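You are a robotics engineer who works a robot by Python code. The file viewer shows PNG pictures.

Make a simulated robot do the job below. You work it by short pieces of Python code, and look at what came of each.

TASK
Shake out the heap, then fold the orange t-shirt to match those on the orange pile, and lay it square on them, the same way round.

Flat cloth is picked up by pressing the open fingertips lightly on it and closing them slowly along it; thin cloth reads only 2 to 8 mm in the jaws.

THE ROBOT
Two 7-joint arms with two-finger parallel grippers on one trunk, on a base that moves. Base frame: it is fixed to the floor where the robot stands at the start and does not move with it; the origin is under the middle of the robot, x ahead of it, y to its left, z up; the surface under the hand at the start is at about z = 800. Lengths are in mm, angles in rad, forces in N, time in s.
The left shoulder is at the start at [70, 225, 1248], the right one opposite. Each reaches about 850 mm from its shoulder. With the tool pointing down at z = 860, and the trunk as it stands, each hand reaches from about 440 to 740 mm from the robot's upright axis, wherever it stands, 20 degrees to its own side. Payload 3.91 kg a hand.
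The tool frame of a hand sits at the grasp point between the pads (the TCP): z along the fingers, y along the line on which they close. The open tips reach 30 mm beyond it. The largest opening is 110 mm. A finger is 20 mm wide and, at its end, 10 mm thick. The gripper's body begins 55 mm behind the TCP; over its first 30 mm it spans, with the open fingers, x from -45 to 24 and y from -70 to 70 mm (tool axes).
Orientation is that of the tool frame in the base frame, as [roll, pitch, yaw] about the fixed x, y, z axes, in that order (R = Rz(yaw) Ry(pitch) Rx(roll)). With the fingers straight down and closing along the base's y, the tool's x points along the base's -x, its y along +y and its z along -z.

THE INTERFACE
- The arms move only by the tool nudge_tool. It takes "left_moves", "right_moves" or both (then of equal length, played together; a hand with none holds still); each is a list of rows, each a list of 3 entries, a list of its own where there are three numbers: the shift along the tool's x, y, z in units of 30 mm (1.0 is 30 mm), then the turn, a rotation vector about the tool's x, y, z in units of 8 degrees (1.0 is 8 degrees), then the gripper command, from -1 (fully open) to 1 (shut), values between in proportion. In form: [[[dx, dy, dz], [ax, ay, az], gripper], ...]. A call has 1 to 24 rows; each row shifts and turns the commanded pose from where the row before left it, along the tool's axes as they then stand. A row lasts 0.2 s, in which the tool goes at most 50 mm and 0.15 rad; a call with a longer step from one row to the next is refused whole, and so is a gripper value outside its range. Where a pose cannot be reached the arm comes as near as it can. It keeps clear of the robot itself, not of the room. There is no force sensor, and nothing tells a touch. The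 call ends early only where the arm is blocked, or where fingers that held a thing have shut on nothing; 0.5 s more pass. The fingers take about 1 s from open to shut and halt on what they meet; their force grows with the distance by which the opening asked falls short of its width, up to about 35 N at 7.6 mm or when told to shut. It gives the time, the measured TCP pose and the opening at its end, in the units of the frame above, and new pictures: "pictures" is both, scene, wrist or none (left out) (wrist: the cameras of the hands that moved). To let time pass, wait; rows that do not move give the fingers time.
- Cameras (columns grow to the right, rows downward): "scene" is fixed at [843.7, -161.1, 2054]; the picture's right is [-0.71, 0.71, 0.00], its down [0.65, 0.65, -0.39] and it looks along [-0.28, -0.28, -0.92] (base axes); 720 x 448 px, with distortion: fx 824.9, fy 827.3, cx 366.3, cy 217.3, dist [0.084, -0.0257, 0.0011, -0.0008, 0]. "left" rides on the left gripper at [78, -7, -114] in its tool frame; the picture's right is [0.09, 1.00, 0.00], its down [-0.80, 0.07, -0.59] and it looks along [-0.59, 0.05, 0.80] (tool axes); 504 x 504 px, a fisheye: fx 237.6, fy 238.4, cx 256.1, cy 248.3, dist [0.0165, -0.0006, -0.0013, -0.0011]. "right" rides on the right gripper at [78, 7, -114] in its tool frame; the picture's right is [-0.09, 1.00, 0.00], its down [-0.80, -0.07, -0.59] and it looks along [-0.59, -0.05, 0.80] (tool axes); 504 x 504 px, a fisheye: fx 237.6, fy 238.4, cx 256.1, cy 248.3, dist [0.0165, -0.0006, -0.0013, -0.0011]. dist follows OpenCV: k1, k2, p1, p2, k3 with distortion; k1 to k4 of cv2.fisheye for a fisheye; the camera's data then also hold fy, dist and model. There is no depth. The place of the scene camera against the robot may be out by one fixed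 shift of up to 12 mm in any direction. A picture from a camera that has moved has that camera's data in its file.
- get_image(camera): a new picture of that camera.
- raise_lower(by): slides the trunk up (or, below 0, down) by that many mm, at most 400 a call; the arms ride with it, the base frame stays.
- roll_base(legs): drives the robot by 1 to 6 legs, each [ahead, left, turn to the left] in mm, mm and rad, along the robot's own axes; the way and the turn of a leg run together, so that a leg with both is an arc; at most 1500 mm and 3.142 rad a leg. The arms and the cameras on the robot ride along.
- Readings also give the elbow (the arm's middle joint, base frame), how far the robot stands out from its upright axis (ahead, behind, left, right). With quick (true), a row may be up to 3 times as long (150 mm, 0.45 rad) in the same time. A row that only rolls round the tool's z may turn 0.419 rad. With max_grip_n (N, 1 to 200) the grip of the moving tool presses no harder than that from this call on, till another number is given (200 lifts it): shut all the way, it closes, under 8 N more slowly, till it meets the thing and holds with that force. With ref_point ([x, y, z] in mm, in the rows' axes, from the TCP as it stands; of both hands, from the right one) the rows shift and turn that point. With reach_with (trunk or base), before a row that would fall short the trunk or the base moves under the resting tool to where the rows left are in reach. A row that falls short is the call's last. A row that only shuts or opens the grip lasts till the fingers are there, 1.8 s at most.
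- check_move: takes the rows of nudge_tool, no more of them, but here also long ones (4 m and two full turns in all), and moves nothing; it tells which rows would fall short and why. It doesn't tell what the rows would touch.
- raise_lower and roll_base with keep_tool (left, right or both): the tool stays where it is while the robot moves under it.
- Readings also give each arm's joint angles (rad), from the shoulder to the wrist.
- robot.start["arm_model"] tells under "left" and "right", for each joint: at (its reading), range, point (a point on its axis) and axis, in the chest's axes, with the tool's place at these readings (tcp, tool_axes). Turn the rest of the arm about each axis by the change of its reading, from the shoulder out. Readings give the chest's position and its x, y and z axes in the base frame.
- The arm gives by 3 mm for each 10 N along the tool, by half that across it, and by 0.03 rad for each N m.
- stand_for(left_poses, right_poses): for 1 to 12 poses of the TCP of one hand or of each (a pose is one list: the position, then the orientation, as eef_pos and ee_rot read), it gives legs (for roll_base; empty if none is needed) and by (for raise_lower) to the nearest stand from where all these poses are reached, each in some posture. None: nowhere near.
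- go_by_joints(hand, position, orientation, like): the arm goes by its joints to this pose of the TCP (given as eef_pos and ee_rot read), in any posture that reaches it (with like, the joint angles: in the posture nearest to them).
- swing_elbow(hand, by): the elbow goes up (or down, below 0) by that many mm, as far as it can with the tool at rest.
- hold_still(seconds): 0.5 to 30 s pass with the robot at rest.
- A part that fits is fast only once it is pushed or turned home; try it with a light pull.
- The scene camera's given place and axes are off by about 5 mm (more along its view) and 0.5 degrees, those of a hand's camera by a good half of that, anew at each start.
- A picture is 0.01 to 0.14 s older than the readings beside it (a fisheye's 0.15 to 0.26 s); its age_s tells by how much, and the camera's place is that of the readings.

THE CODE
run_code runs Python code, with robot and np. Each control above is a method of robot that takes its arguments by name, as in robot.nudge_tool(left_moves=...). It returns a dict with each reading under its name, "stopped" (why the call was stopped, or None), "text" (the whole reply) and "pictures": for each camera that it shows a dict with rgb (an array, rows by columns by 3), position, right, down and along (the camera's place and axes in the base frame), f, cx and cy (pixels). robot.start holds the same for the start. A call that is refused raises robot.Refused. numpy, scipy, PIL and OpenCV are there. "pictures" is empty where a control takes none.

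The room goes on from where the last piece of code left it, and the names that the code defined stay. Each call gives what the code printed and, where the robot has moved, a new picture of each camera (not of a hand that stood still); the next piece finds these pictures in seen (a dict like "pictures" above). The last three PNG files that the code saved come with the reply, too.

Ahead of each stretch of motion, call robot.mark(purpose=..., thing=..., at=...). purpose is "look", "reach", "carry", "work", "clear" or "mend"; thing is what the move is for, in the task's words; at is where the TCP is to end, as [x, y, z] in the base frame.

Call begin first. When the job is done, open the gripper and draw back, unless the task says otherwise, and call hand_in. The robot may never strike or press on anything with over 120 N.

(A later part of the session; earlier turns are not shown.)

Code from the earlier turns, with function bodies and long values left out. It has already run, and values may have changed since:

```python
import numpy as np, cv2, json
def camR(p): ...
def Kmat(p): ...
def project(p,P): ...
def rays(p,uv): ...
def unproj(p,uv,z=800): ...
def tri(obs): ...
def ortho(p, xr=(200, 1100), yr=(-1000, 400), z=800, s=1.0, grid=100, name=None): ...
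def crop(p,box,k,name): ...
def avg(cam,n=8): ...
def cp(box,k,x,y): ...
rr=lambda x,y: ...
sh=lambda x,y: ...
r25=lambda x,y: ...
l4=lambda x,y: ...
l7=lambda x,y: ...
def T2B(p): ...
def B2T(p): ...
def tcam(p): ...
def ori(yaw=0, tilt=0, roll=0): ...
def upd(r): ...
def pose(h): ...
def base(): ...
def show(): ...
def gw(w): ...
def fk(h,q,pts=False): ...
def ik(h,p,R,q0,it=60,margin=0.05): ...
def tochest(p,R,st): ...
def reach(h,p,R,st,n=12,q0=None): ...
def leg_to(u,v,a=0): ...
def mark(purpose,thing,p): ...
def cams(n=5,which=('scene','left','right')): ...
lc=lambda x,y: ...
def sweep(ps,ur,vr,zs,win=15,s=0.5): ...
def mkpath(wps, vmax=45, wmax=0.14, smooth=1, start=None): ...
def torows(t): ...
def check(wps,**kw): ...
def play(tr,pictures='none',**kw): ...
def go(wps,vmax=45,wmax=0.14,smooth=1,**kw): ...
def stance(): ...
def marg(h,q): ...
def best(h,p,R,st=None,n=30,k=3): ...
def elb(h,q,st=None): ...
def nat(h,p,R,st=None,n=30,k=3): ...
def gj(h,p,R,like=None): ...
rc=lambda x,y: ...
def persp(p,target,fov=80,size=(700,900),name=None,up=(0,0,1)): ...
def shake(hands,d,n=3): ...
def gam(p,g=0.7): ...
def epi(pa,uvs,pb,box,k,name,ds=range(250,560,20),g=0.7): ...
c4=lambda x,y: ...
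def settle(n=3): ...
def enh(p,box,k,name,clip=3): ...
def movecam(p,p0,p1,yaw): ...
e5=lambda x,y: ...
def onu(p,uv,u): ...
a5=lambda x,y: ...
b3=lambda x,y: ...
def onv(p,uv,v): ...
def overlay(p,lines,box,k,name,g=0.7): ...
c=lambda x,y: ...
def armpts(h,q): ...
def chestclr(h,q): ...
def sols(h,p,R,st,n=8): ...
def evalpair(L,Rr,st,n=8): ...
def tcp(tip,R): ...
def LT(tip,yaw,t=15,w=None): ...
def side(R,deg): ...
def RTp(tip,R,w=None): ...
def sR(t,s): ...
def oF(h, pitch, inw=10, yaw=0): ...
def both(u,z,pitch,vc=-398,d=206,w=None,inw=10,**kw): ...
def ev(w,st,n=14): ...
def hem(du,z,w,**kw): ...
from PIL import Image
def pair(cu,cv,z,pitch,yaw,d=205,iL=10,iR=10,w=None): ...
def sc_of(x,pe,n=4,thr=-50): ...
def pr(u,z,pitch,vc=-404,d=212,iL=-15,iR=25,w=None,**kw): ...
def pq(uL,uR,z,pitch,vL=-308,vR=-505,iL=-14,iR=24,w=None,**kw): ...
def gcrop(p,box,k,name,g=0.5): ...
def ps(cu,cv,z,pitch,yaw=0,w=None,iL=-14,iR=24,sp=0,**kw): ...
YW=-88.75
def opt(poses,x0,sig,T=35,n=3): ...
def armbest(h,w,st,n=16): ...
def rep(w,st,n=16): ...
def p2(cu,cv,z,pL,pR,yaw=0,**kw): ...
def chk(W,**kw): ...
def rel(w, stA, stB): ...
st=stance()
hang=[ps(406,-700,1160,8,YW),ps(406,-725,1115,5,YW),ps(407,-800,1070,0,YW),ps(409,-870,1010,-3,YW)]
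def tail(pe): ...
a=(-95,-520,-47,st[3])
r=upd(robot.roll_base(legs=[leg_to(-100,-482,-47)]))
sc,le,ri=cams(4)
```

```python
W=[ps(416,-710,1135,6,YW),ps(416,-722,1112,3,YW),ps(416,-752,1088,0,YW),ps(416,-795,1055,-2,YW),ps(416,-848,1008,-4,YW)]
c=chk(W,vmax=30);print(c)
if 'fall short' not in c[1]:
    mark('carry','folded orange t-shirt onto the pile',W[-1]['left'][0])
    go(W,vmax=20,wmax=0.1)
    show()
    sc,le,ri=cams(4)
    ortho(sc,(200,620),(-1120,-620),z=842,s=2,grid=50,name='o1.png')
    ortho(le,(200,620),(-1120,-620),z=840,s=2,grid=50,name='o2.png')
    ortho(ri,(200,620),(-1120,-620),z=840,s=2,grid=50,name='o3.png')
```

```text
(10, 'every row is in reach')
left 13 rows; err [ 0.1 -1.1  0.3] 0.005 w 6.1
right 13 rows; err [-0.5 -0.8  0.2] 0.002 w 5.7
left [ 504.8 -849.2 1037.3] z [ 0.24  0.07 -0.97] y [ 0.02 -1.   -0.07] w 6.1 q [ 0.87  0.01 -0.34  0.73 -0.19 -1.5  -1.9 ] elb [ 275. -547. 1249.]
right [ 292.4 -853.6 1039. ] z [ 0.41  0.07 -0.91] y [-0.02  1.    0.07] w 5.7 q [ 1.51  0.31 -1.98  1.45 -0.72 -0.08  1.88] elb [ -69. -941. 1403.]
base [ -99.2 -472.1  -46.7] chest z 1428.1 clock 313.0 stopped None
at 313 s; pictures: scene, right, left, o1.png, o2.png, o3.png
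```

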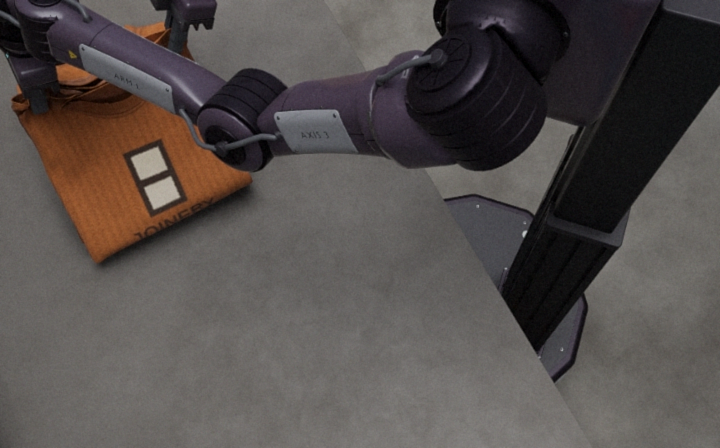

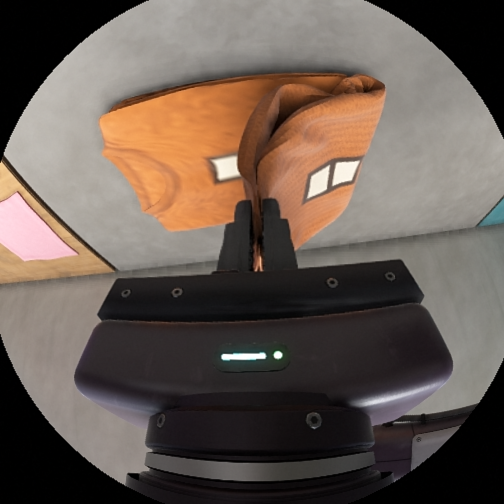

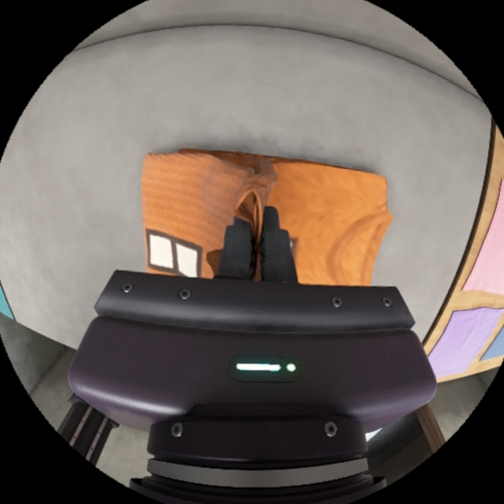

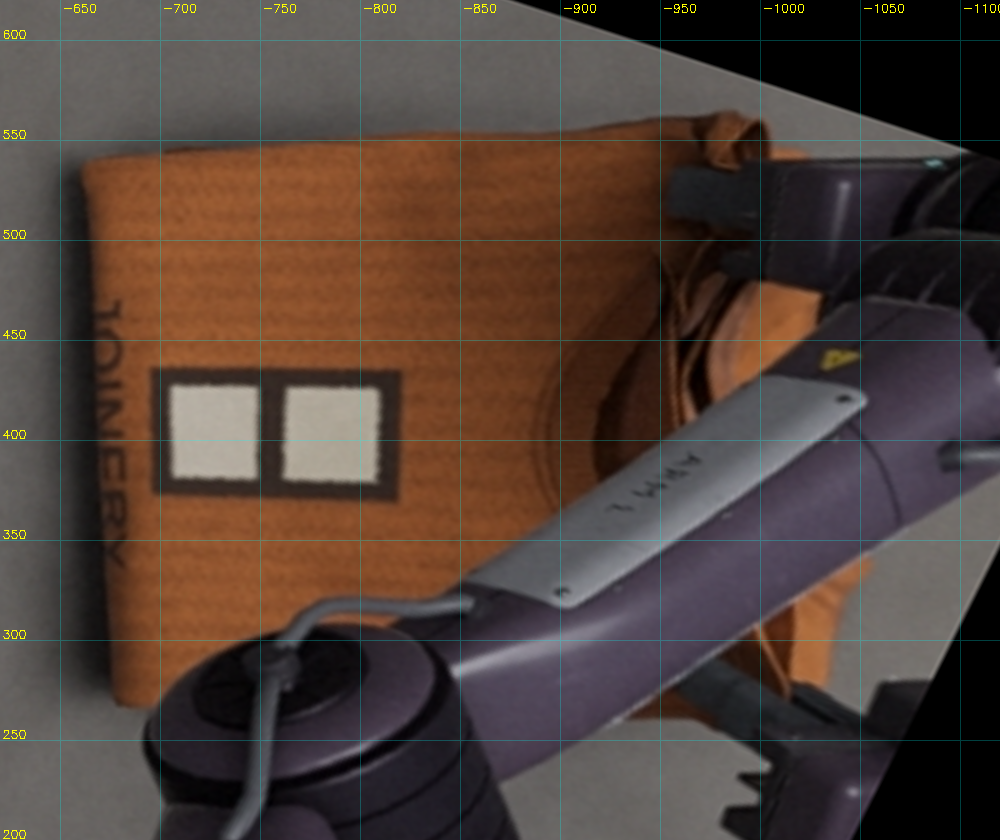

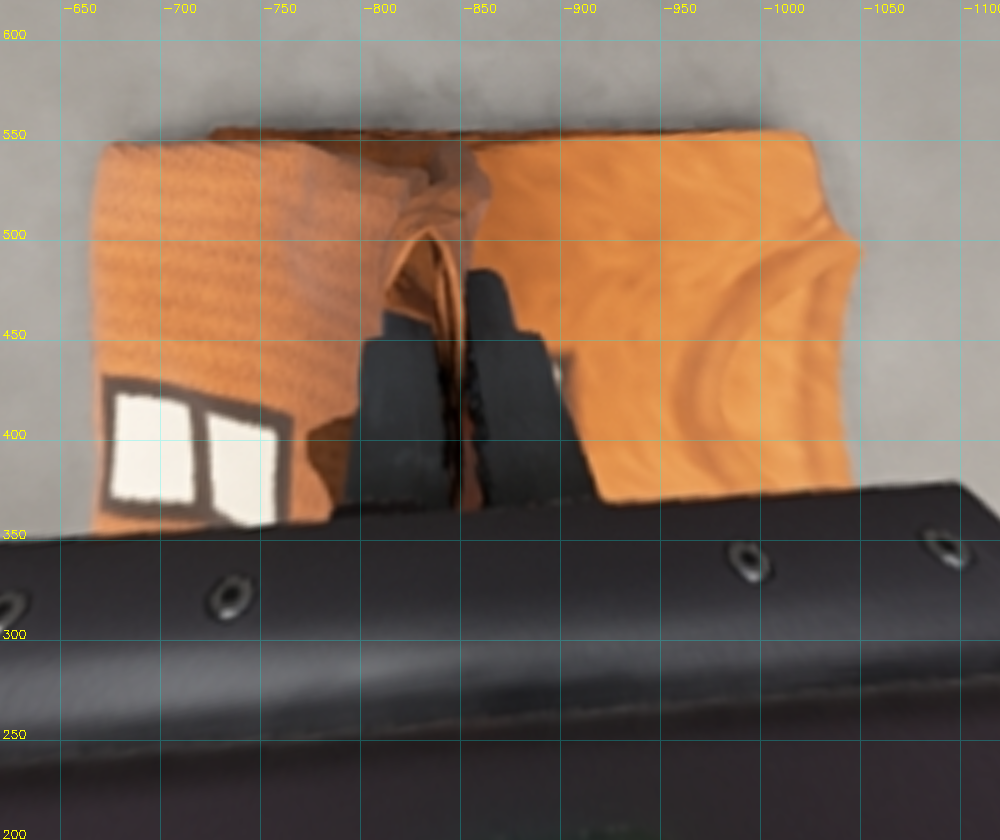

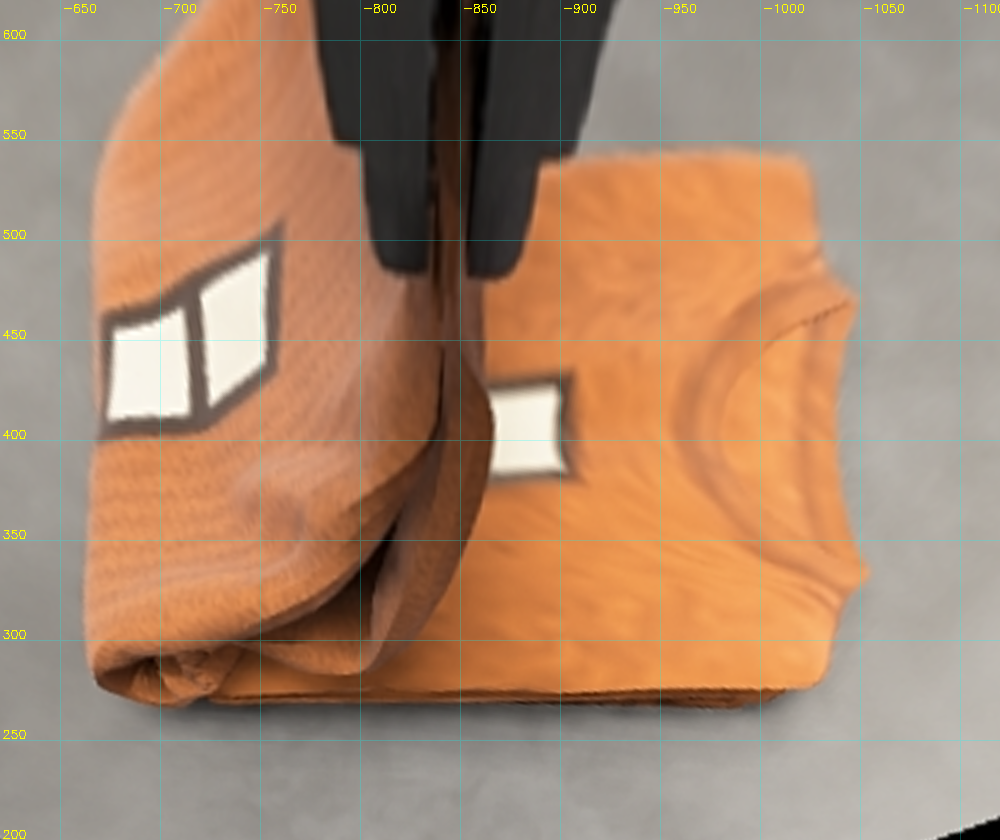

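```python
st=stance()
cur=ps(416,-848,1008,-4,YW)
def tail2(pe): return [ps(416,-890,1008,-12,YW),ps(416,-925,995,-20,YW),ps(417,-965,945,pe*0.8,YW),ps(417,-995,875,pe,YW),ps(417,-1050,915,pe,YW)]
for b in ((-100,-810,-47),(-100,-850,-47),(-100,-850,-42),(-95,-880,-42),(-95,-900,-38)):
    b=(*b,st[3])
    mid=tuple((np.array(st)+np.array(b))/2)
    for pe in (-30,-40):
        print(b,pe,chk([rel(cur,st,mid),rel(cur,st,b)]+[rel(w,st,b) for w in tail2(pe)],vmax=50))
```

```text
(-100, -810, -47, 1428.1) -30 (16, 'every row is in reach')
(-100, -810, -47, 1428.1) -40 (16, 'left hand would fall short: row 14, 15, 16 (row 14: the arm is stretched; short by 3.0 mm and 0.0 rad; the last pose is in reach with the trunk moved by -50.0 mm; with reach_with the robot looks for a place from which the rows are')
(-100, -850, -47, 1428.1) -30 (16, "right hand would fall short: row 8 (row 8: the arm would meet the robot's body; short by 20.0 mm and 0.0 rad)")
(-100, -850, -47, 1428.1) -40 (16, "right hand would fall short: row 8 (row 8: the arm would meet the robot's body; short by 20.0 mm and 0.0 rad)")
(-100, -850, -42, 1428.1) -30 (16, 'every row is in reach')
(-100, -850, -42, 1428.1) -40 (16, 'left hand would fall short: row 15, 16 (row 15: the arm is stretched; short by 14.0 mm and 0.0 rad; the last pose is in reach with the trunk moved by -150.0 mm; with reach_with the robot looks for a place from which the rows are i')
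(-95, -880, -42, 1428.1) -30 (16, "right hand would fall short: row 8 (row 8: the arm would meet the robot's body; short by 21.0 mm and 0.017 rad)")
(-95, -880, -42, 1428.1) -40 (16, "right hand would fall short: row 8 (row 8: the arm would meet the robot's body; short by 21.0 mm and 0.017 rad)")
(-95, -900, -38, 1428.1) -30 (16, "right hand would fall short: row 8 (row 8: the arm would meet the robot's body; short by 17.0 mm and 0.017 rad)")
(-95, -900, -38, 1428.1) -40 (16, "right hand would fall short: row 8 (row 8: the arm would meet the robot's body; short by 17.0 mm and 0.017 rad)")
at 313 s; pictures: scene
```

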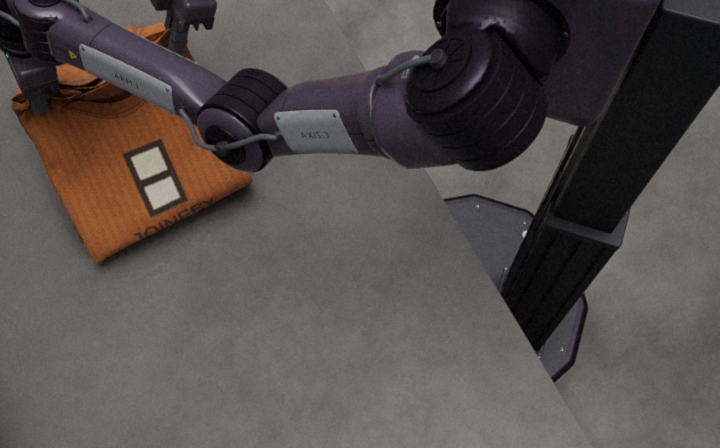

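```python
mark('carry','folded orange t-shirt onto the pile',ps(416,-912,1003,-17,YW)['left'][0])
r=upd(robot.roll_base(legs=[leg_to(-100,-815,-46)],keep_tool='both')); print(r['stopped'])
show()
W=[ps(416,-885,1010,-11,YW),ps(416,-912,1003,-17,YW)]
c=chk(W+tail2(-30)[2:],vmax=40);print(c)
if not r['stopped'] and 'fall short' not in c[1]:
    go(W,vmax=14,wmax=0.1)
    show()
sc,le,ri=cams(4)
ortho(sc,(200,620),(-1120,-620),z=842,s=2,grid=50,name='o1.png')
ortho(le,(200,620),(-1120,-620),z=840,s=2,grid=50,name='o2.png')
ortho(ri,(200,620),(-1120,-620),z=840,s=2,grid=50,name='o3.png')
```

```text
None
left [ 505.1 -847.2 1037.5] z [ 0.24  0.07 -0.97] y [ 0.03 -1.   -0.07] w 6.1 q [ 0.07  0.15  0.29  1.79 -0.4  -1.73 -2.23] elb [ 174. -661. 1135.]
right [ 293.9 -852.3 1039. ] z [ 0.41  0.08 -0.91] y [-0.03  1.    0.07] w 5.7 q [ 1.36 -0.26 -1.89  1.51 -0.95 -0.47  2.42] elb [   48. -1116.  1364.]
base [ -98.8 -774.4  -45.8] chest z 1428.6 clock 320.0 stopped None
(10, 'left hand would fall short: row 9, 10 (row 9: the arm is stretched; short by 24.0 mm and 0.0 rad; the last pose is in reach with the trunk moved by -200.0 mm; with reach_with the robot looks for a place from which the rows are in ')
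at 320 s; pictures: scene, o1.png, o2.png, o3.png
```

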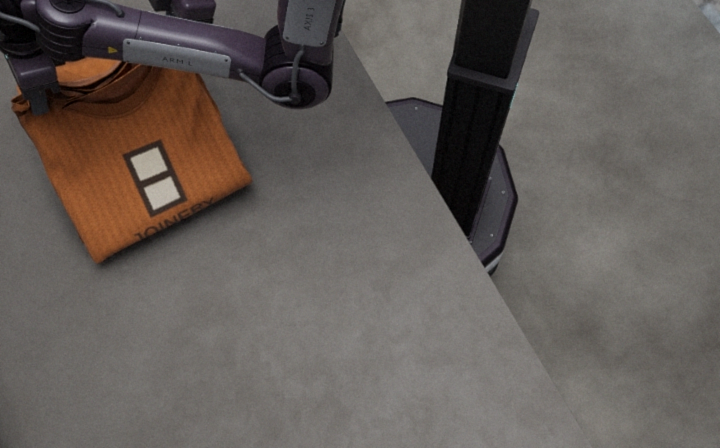

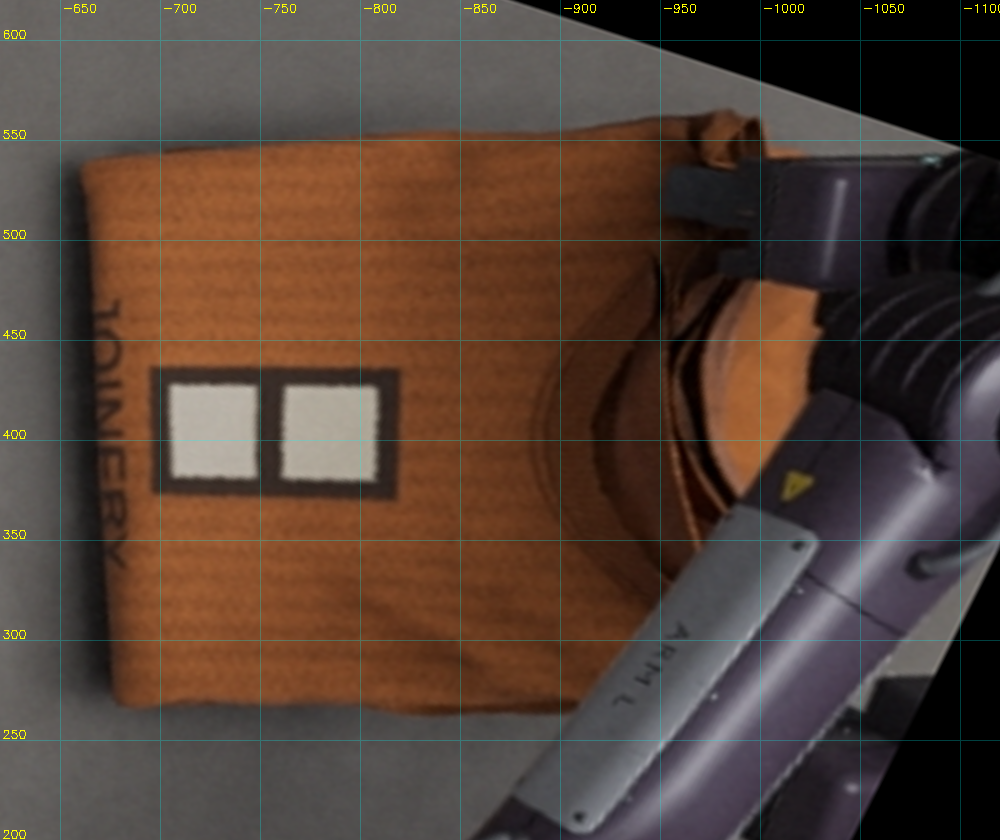

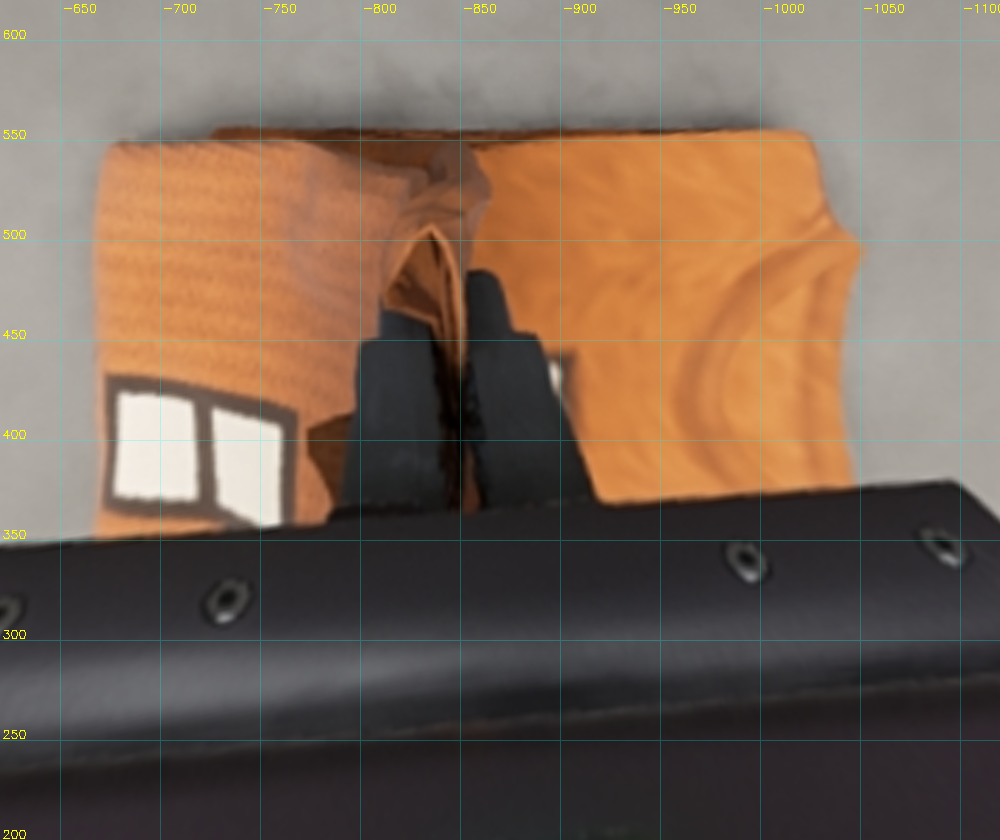

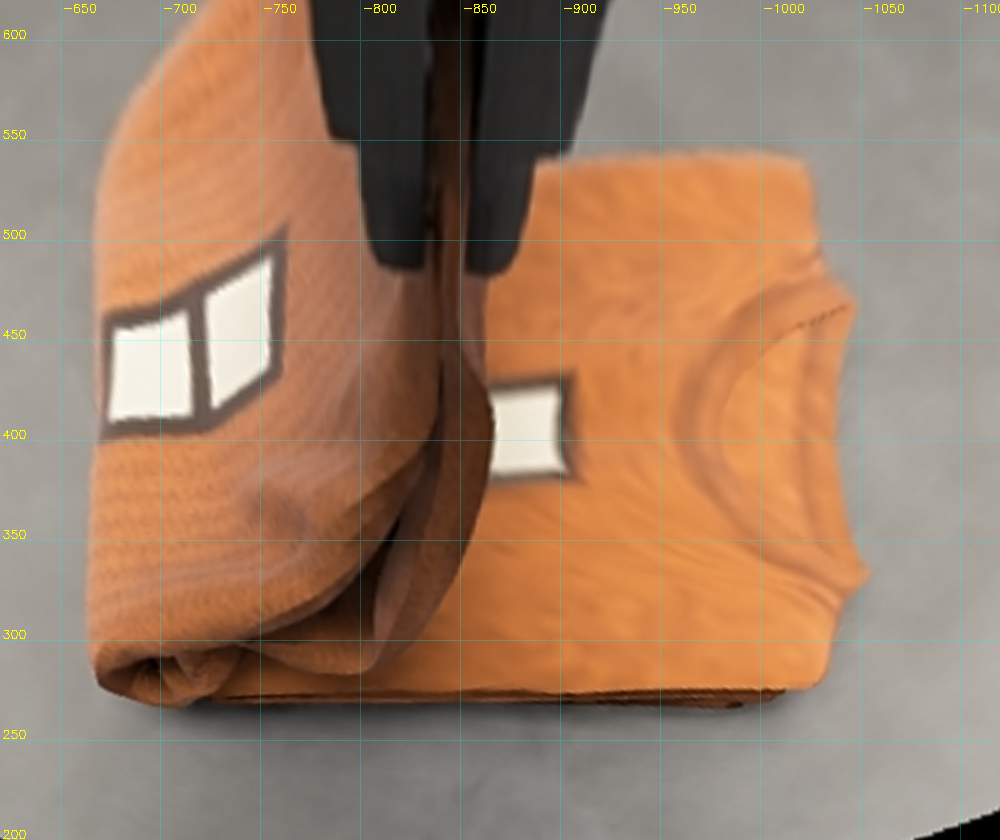

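```python
mark('carry','folded orange t-shirt onto the pile',ps(416,-898,1008,-4,YW)['left'][0])
r=upd(robot.roll_base(legs=[leg_to(-99,-826,-45.8)])); print(r['stopped'])
settle();show()
sc,le,ri=cams(4)
ortho(sc,(200,620),(-1120,-620),z=842,s=2,grid=50,name='o1.png')
ortho(le,(200,620),(-1120,-620),z=840,s=2,grid=50,name='o2.png')
ortho(ri,(200,620),(-1120,-620),z=840,s=2,grid=50,name='o3.png')
```

```text
None
left [ 505.  -902.1 1037.6] z [ 0.24  0.08 -0.97] y [ 0.02 -1.   -0.07] w 6.1 q [ 0.07  0.15  0.29  1.79 -0.4  -1.73 -2.23] elb [ 173. -713. 1135.]
right [ 293.5 -907.8 1038.6] z [ 0.41  0.08 -0.91] y [-0.02  1.    0.07] w 5.7 q [ 1.36 -0.25 -1.89  1.51 -0.95 -0.47  2.42] elb [   48. -1168.  1364.]
base [-100.9 -825.3  -45.8] chest z 1428.6 clock 321.7 stopped None
at 323 s; pictures: scene, right, left, o1.png, o2.png, o3.png
```

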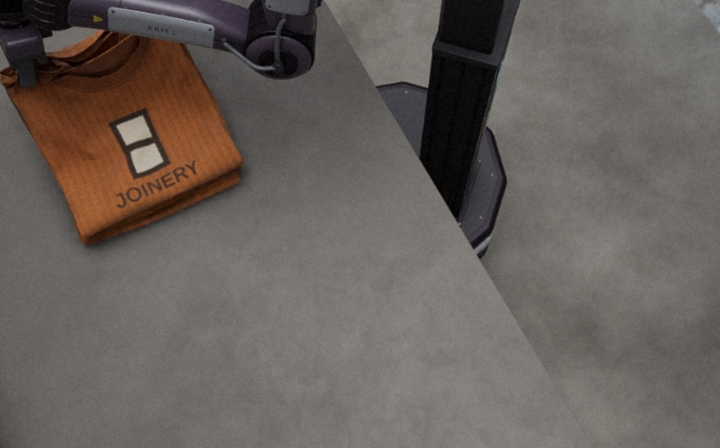

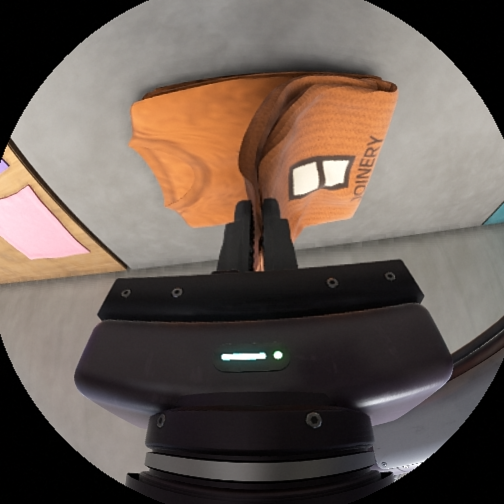

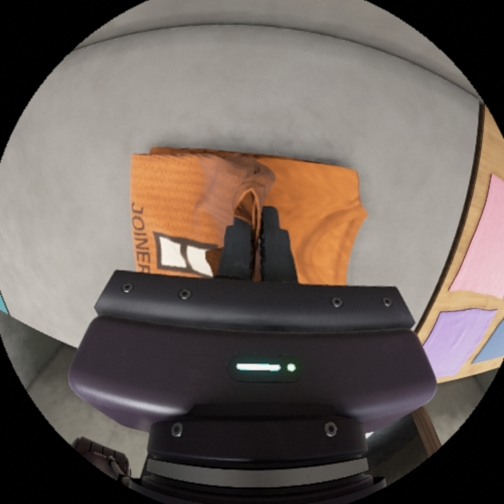

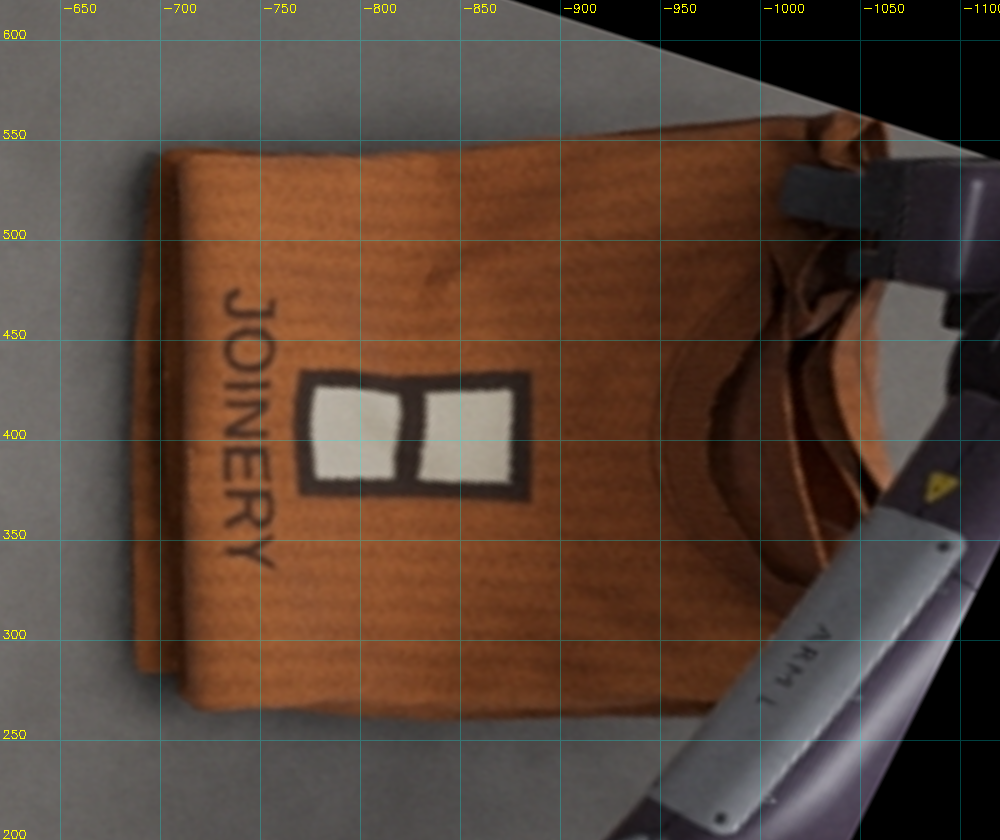

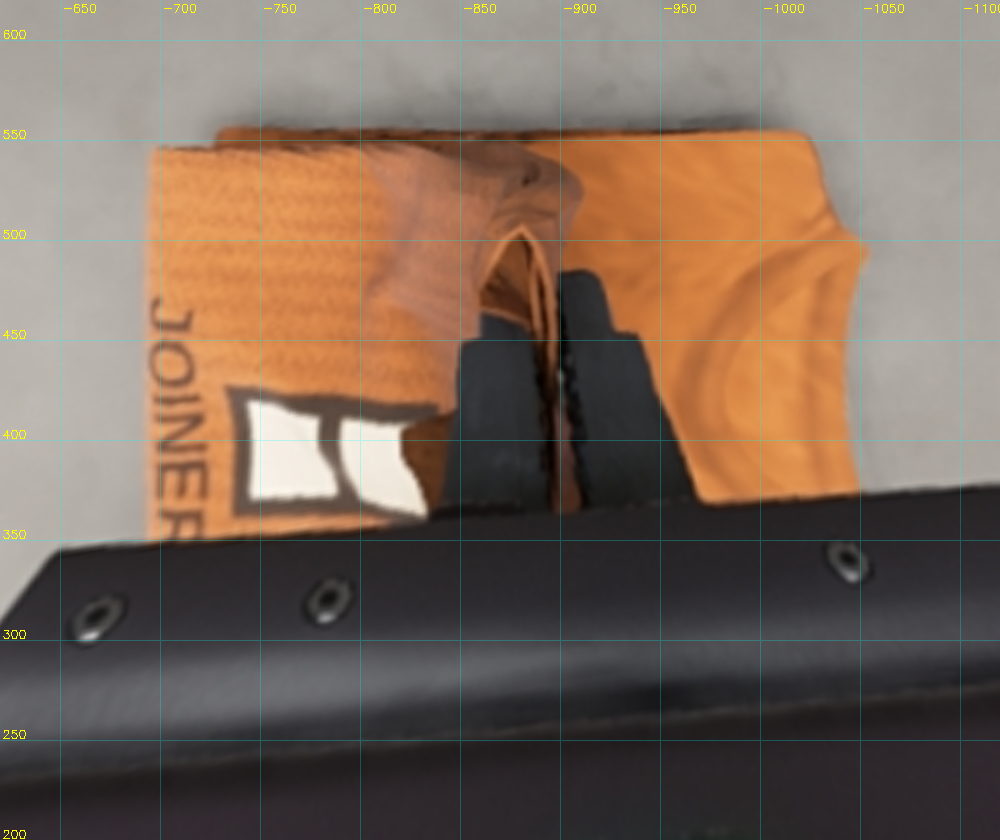

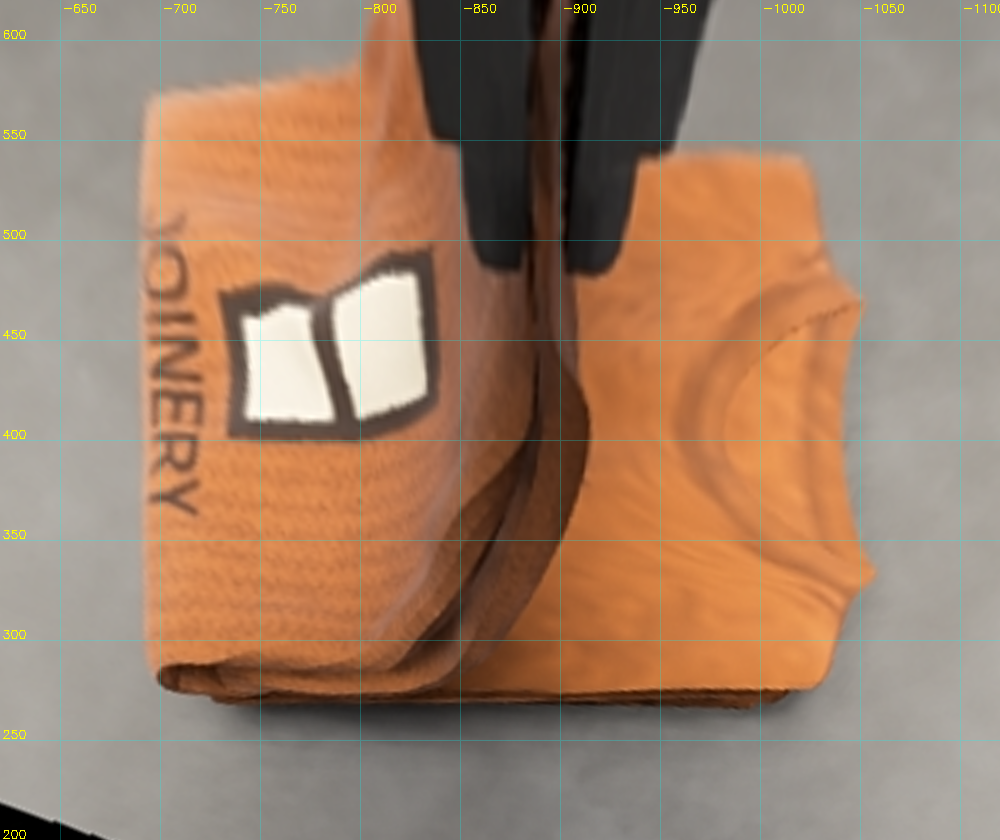

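```python
W=[ps(416.5,-938,968,-15,YW),ps(417,-968,922,-26,YW),ps(417,-983,885,-33,YW),ps(417,-989,867,-36,YW)]
X=[ps(417,-1020,880,-34,YW),ps(417,-1055,915,-28,YW)]
c=chk(W+X,vmax=25);print(c)
if 'fall short' not in c[1]:
    mark('carry','folded orange t-shirt onto the pile',W[-1]['left'][0])
    go(W,vmax=18,wmax=0.1)
    show()
    sc,le,ri=cams(4)
    ortho(sc,(200,620),(-1120,-620),z=850,s=2,grid=50,name='o1.png')
    ortho(le,(200,620),(-1120,-620),z=848,s=2,grid=50,name='o2.png')
    ortho(ri,(200,620),(-1120,-620),z=848,s=2,grid=50,name='o3.png')
```

```text
(13, 'every row is in reach')
left 13 rows; err [-0.3  0.9  0.2] 0.003 w 5.7
right 13 rows; err [0.1 2.  0.7] 0.006 w 5.7
left [  505.8 -1003.3   890.7] z [ 0.23  0.57 -0.79] y [ 0.02 -0.81 -0.59] w 5.7 q [ 0.74  0.14 -0.62  0.48 -0.21 -1.54 -1.9 ] elb [ 281. -852. 1219.]
right [  294.4 -1007.9   892.7] z [ 0.4   0.54 -0.74] y [-0.02  0.81  0.58] w 5.7 q [ 1.04  0.05 -2.02  1.07 -0.35  0.23  1.93] elb [  -32. -1214.  1269.]
base [-100.9 -825.   -45.8] chest z 1428.2 clock 326.4 stopped None
at 327 s; pictures: scene, right, left, o1.png, o2.png, o3.png
```

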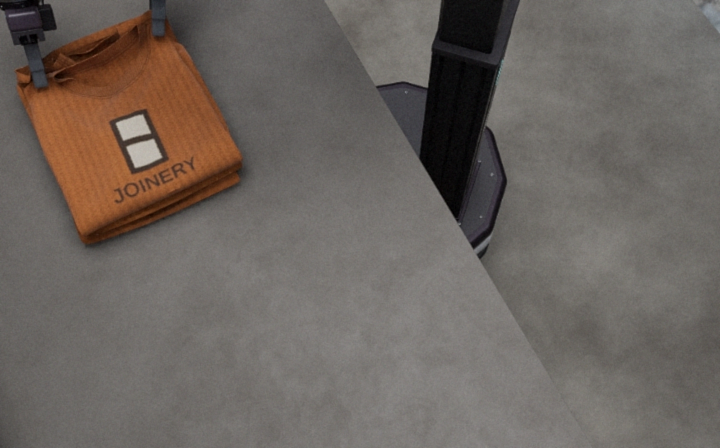

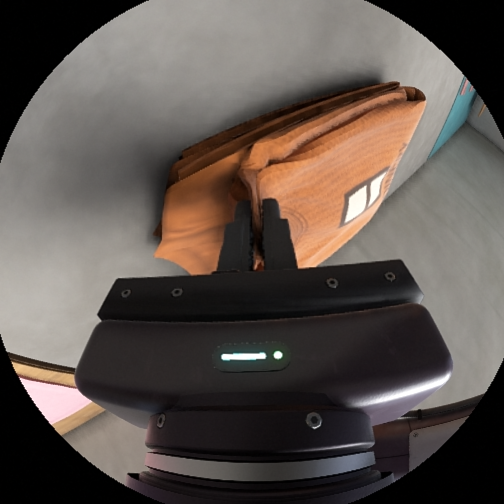

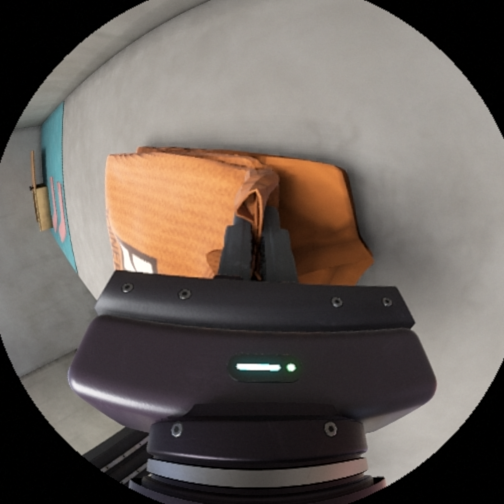

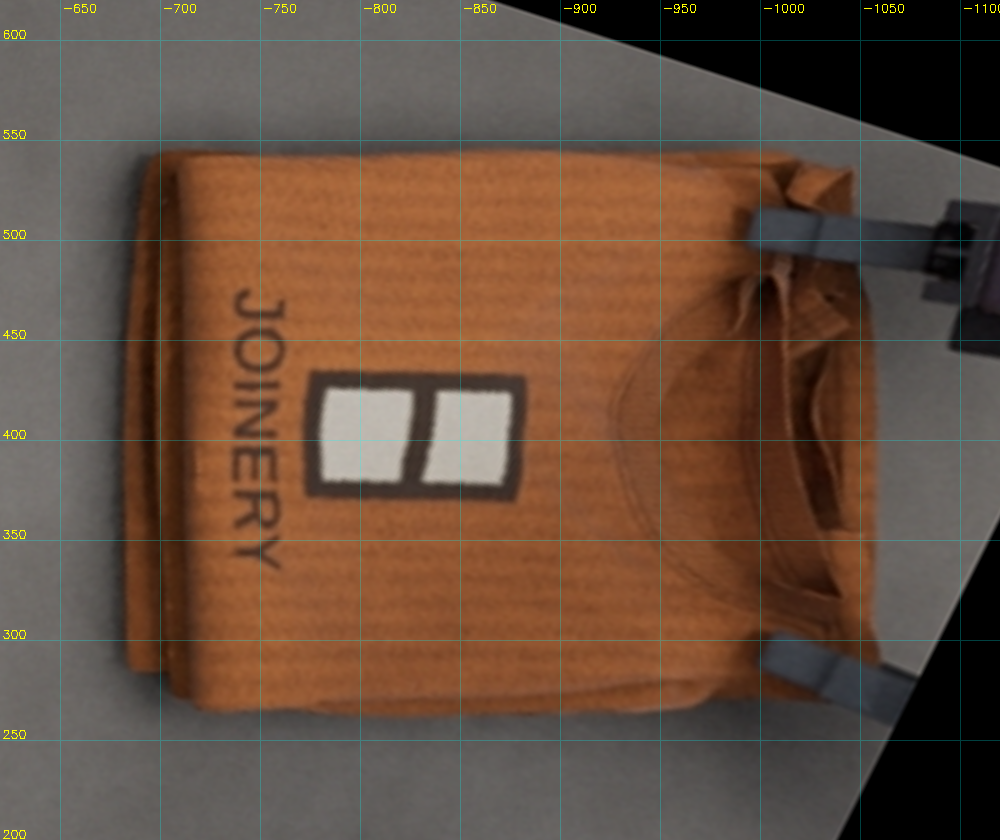

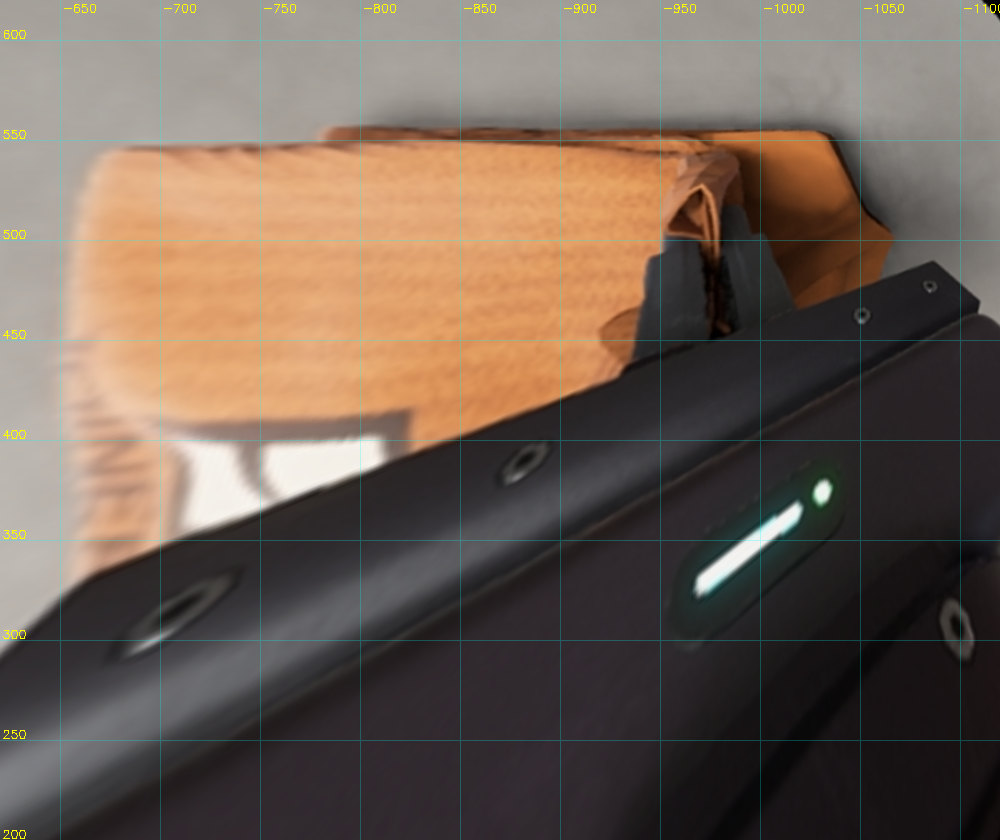

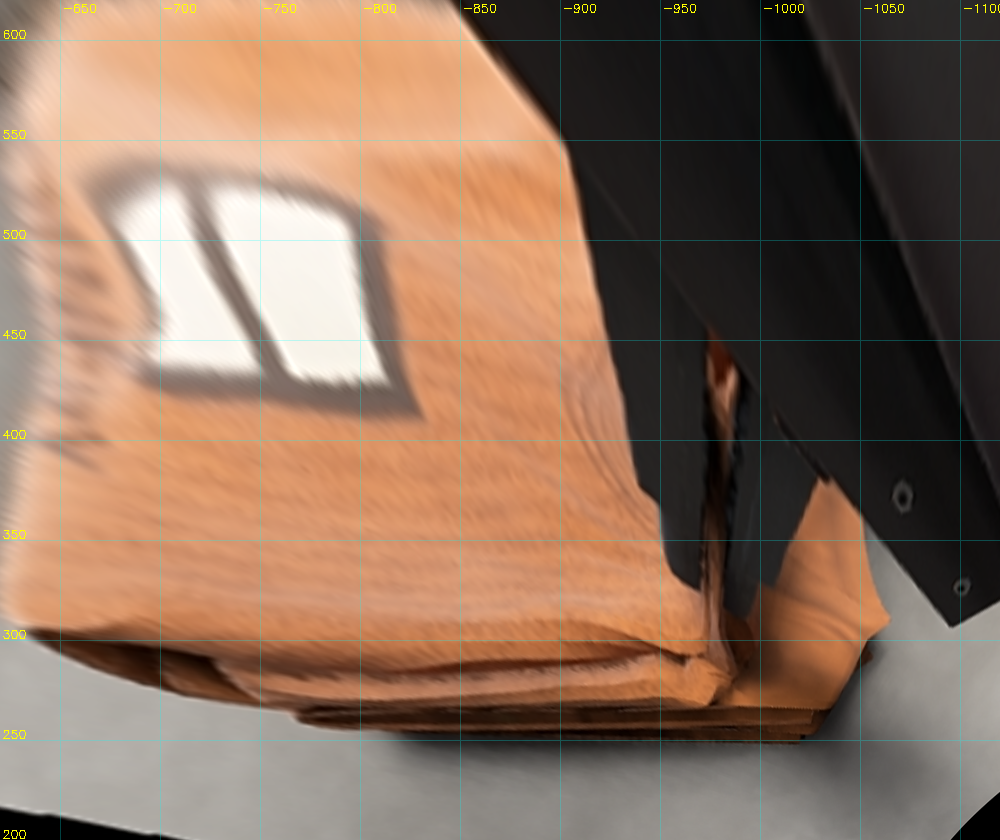

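```python
sc,le,ri=cams(10)
gcrop(sc,(0,0,200,125),7,'a.png',0.6)
gcrop(le,(170,130,330,290),6,'b.png',0.7)
```

```text
at 327 s; pictures: a.png, b.png
```

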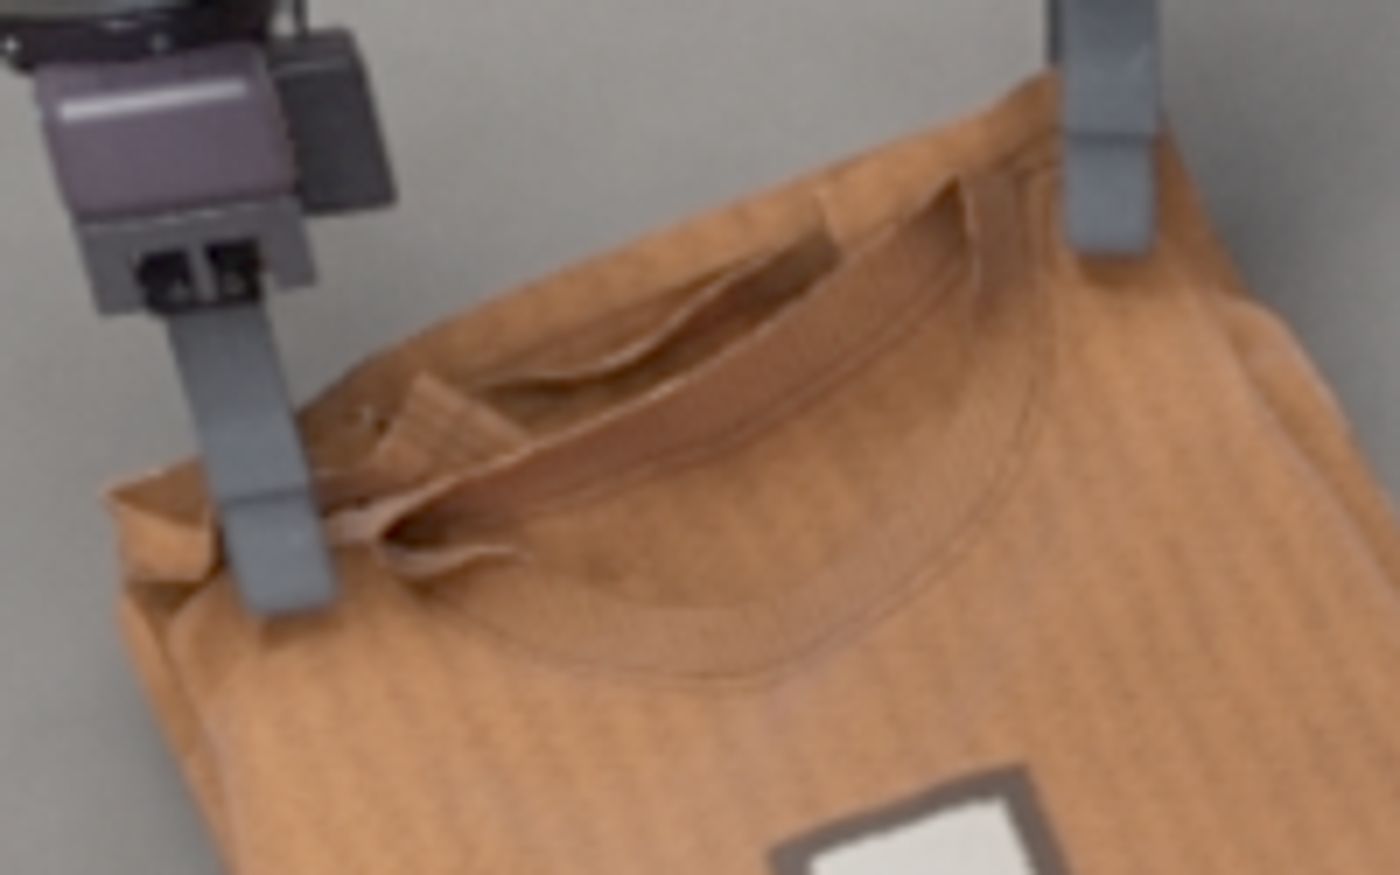

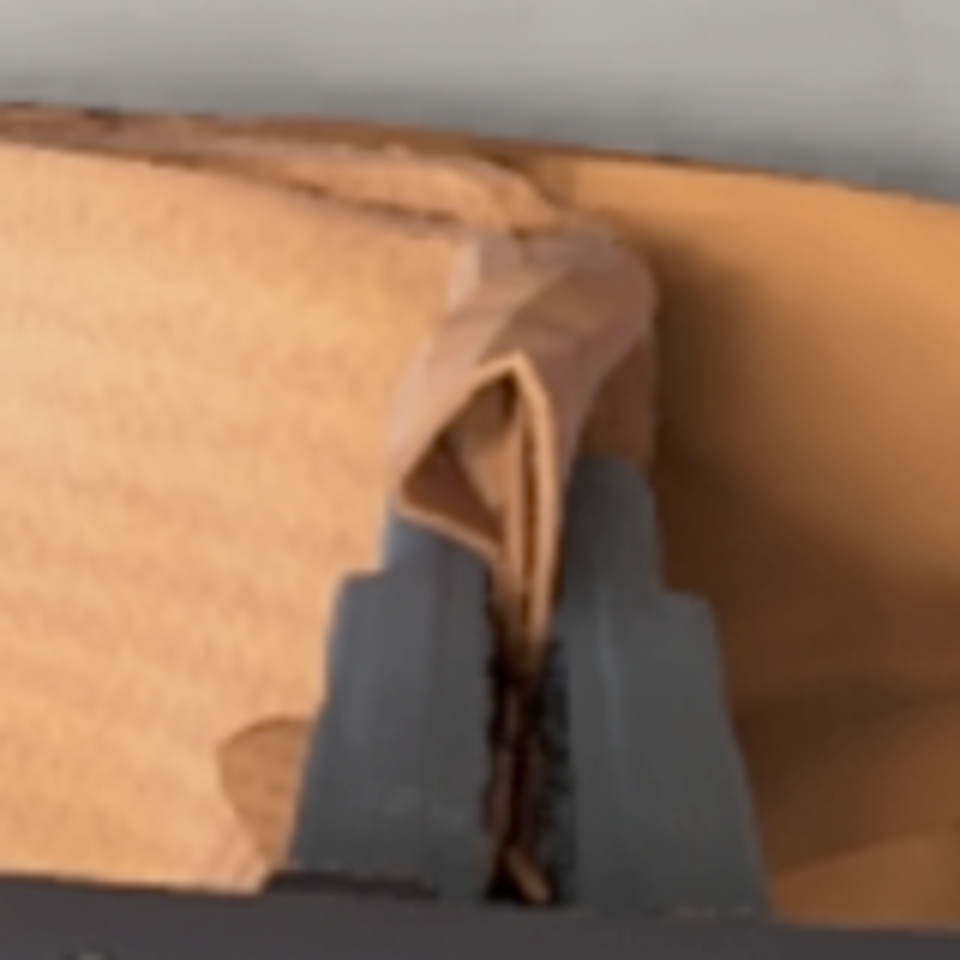

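```python
X=[ps(417,-992,868,-36,YW,w=34,n=2),ps(417,-1020,877,-35,YW,w=38,n=3),ps(417,-1052,897,-31,YW,w=38,n=3),ps(410,-1066,935,-22,YW,w=38,n=3)]
c=chk(X,vmax=25);print(c)
if 'fall short' not in c[1]:
    mark('clear','folded orange t-shirt',X[-1]['left'][0])
    go(X[:1]+[ps(417,-992,868,-36,YW,w=34,n=1)]+X[1:],vmax=25,wmax=0.1,smooth=1)
    settle();show()
    sc,le,ri=cams(6)
    ortho(sc,(200,620),(-1120,-620),z=850,s=2,grid=50,name='o1.png')
    ortho(le,(200,620),(-1120,-620),z=850,s=2,grid=50,name='o2.png')
    ortho(ri,(200,620),(-1120,-620),z=850,s=2,grid=50,name='o3.png')
```

```text
(11, 'every row is in reach')
left 12 rows; err [0.2 0.7 0.6] 0.004 w 38.4
right 12 rows; err [-0.1 -0.3 -0.1] 0.006 w 37.6
left [  499.2 -1074.3   962.6] z [ 0.23  0.37 -0.9 ] y [ 0.02 -0.93 -0.38] w 38.4 q [ 0.66  0.15 -0.47  0.87 -0.06 -1.65 -2.05] elb [ 272. -836. 1204.]
right [  287.  -1080.5   963.6] z [ 0.4   0.35 -0.85] y [-0.02  0.93  0.38] w 37.6 q [ 1.29  0.21 -2.02  1.38 -0.5   0.02  1.98] elb [  -47. -1267.  1339.]
base [-100.9 -825.   -45.8] chest z 1429.3 clock 330.3 stopped None
at 330 s; pictures: scene, right, left, o1.png, o2.png, o3.png
```

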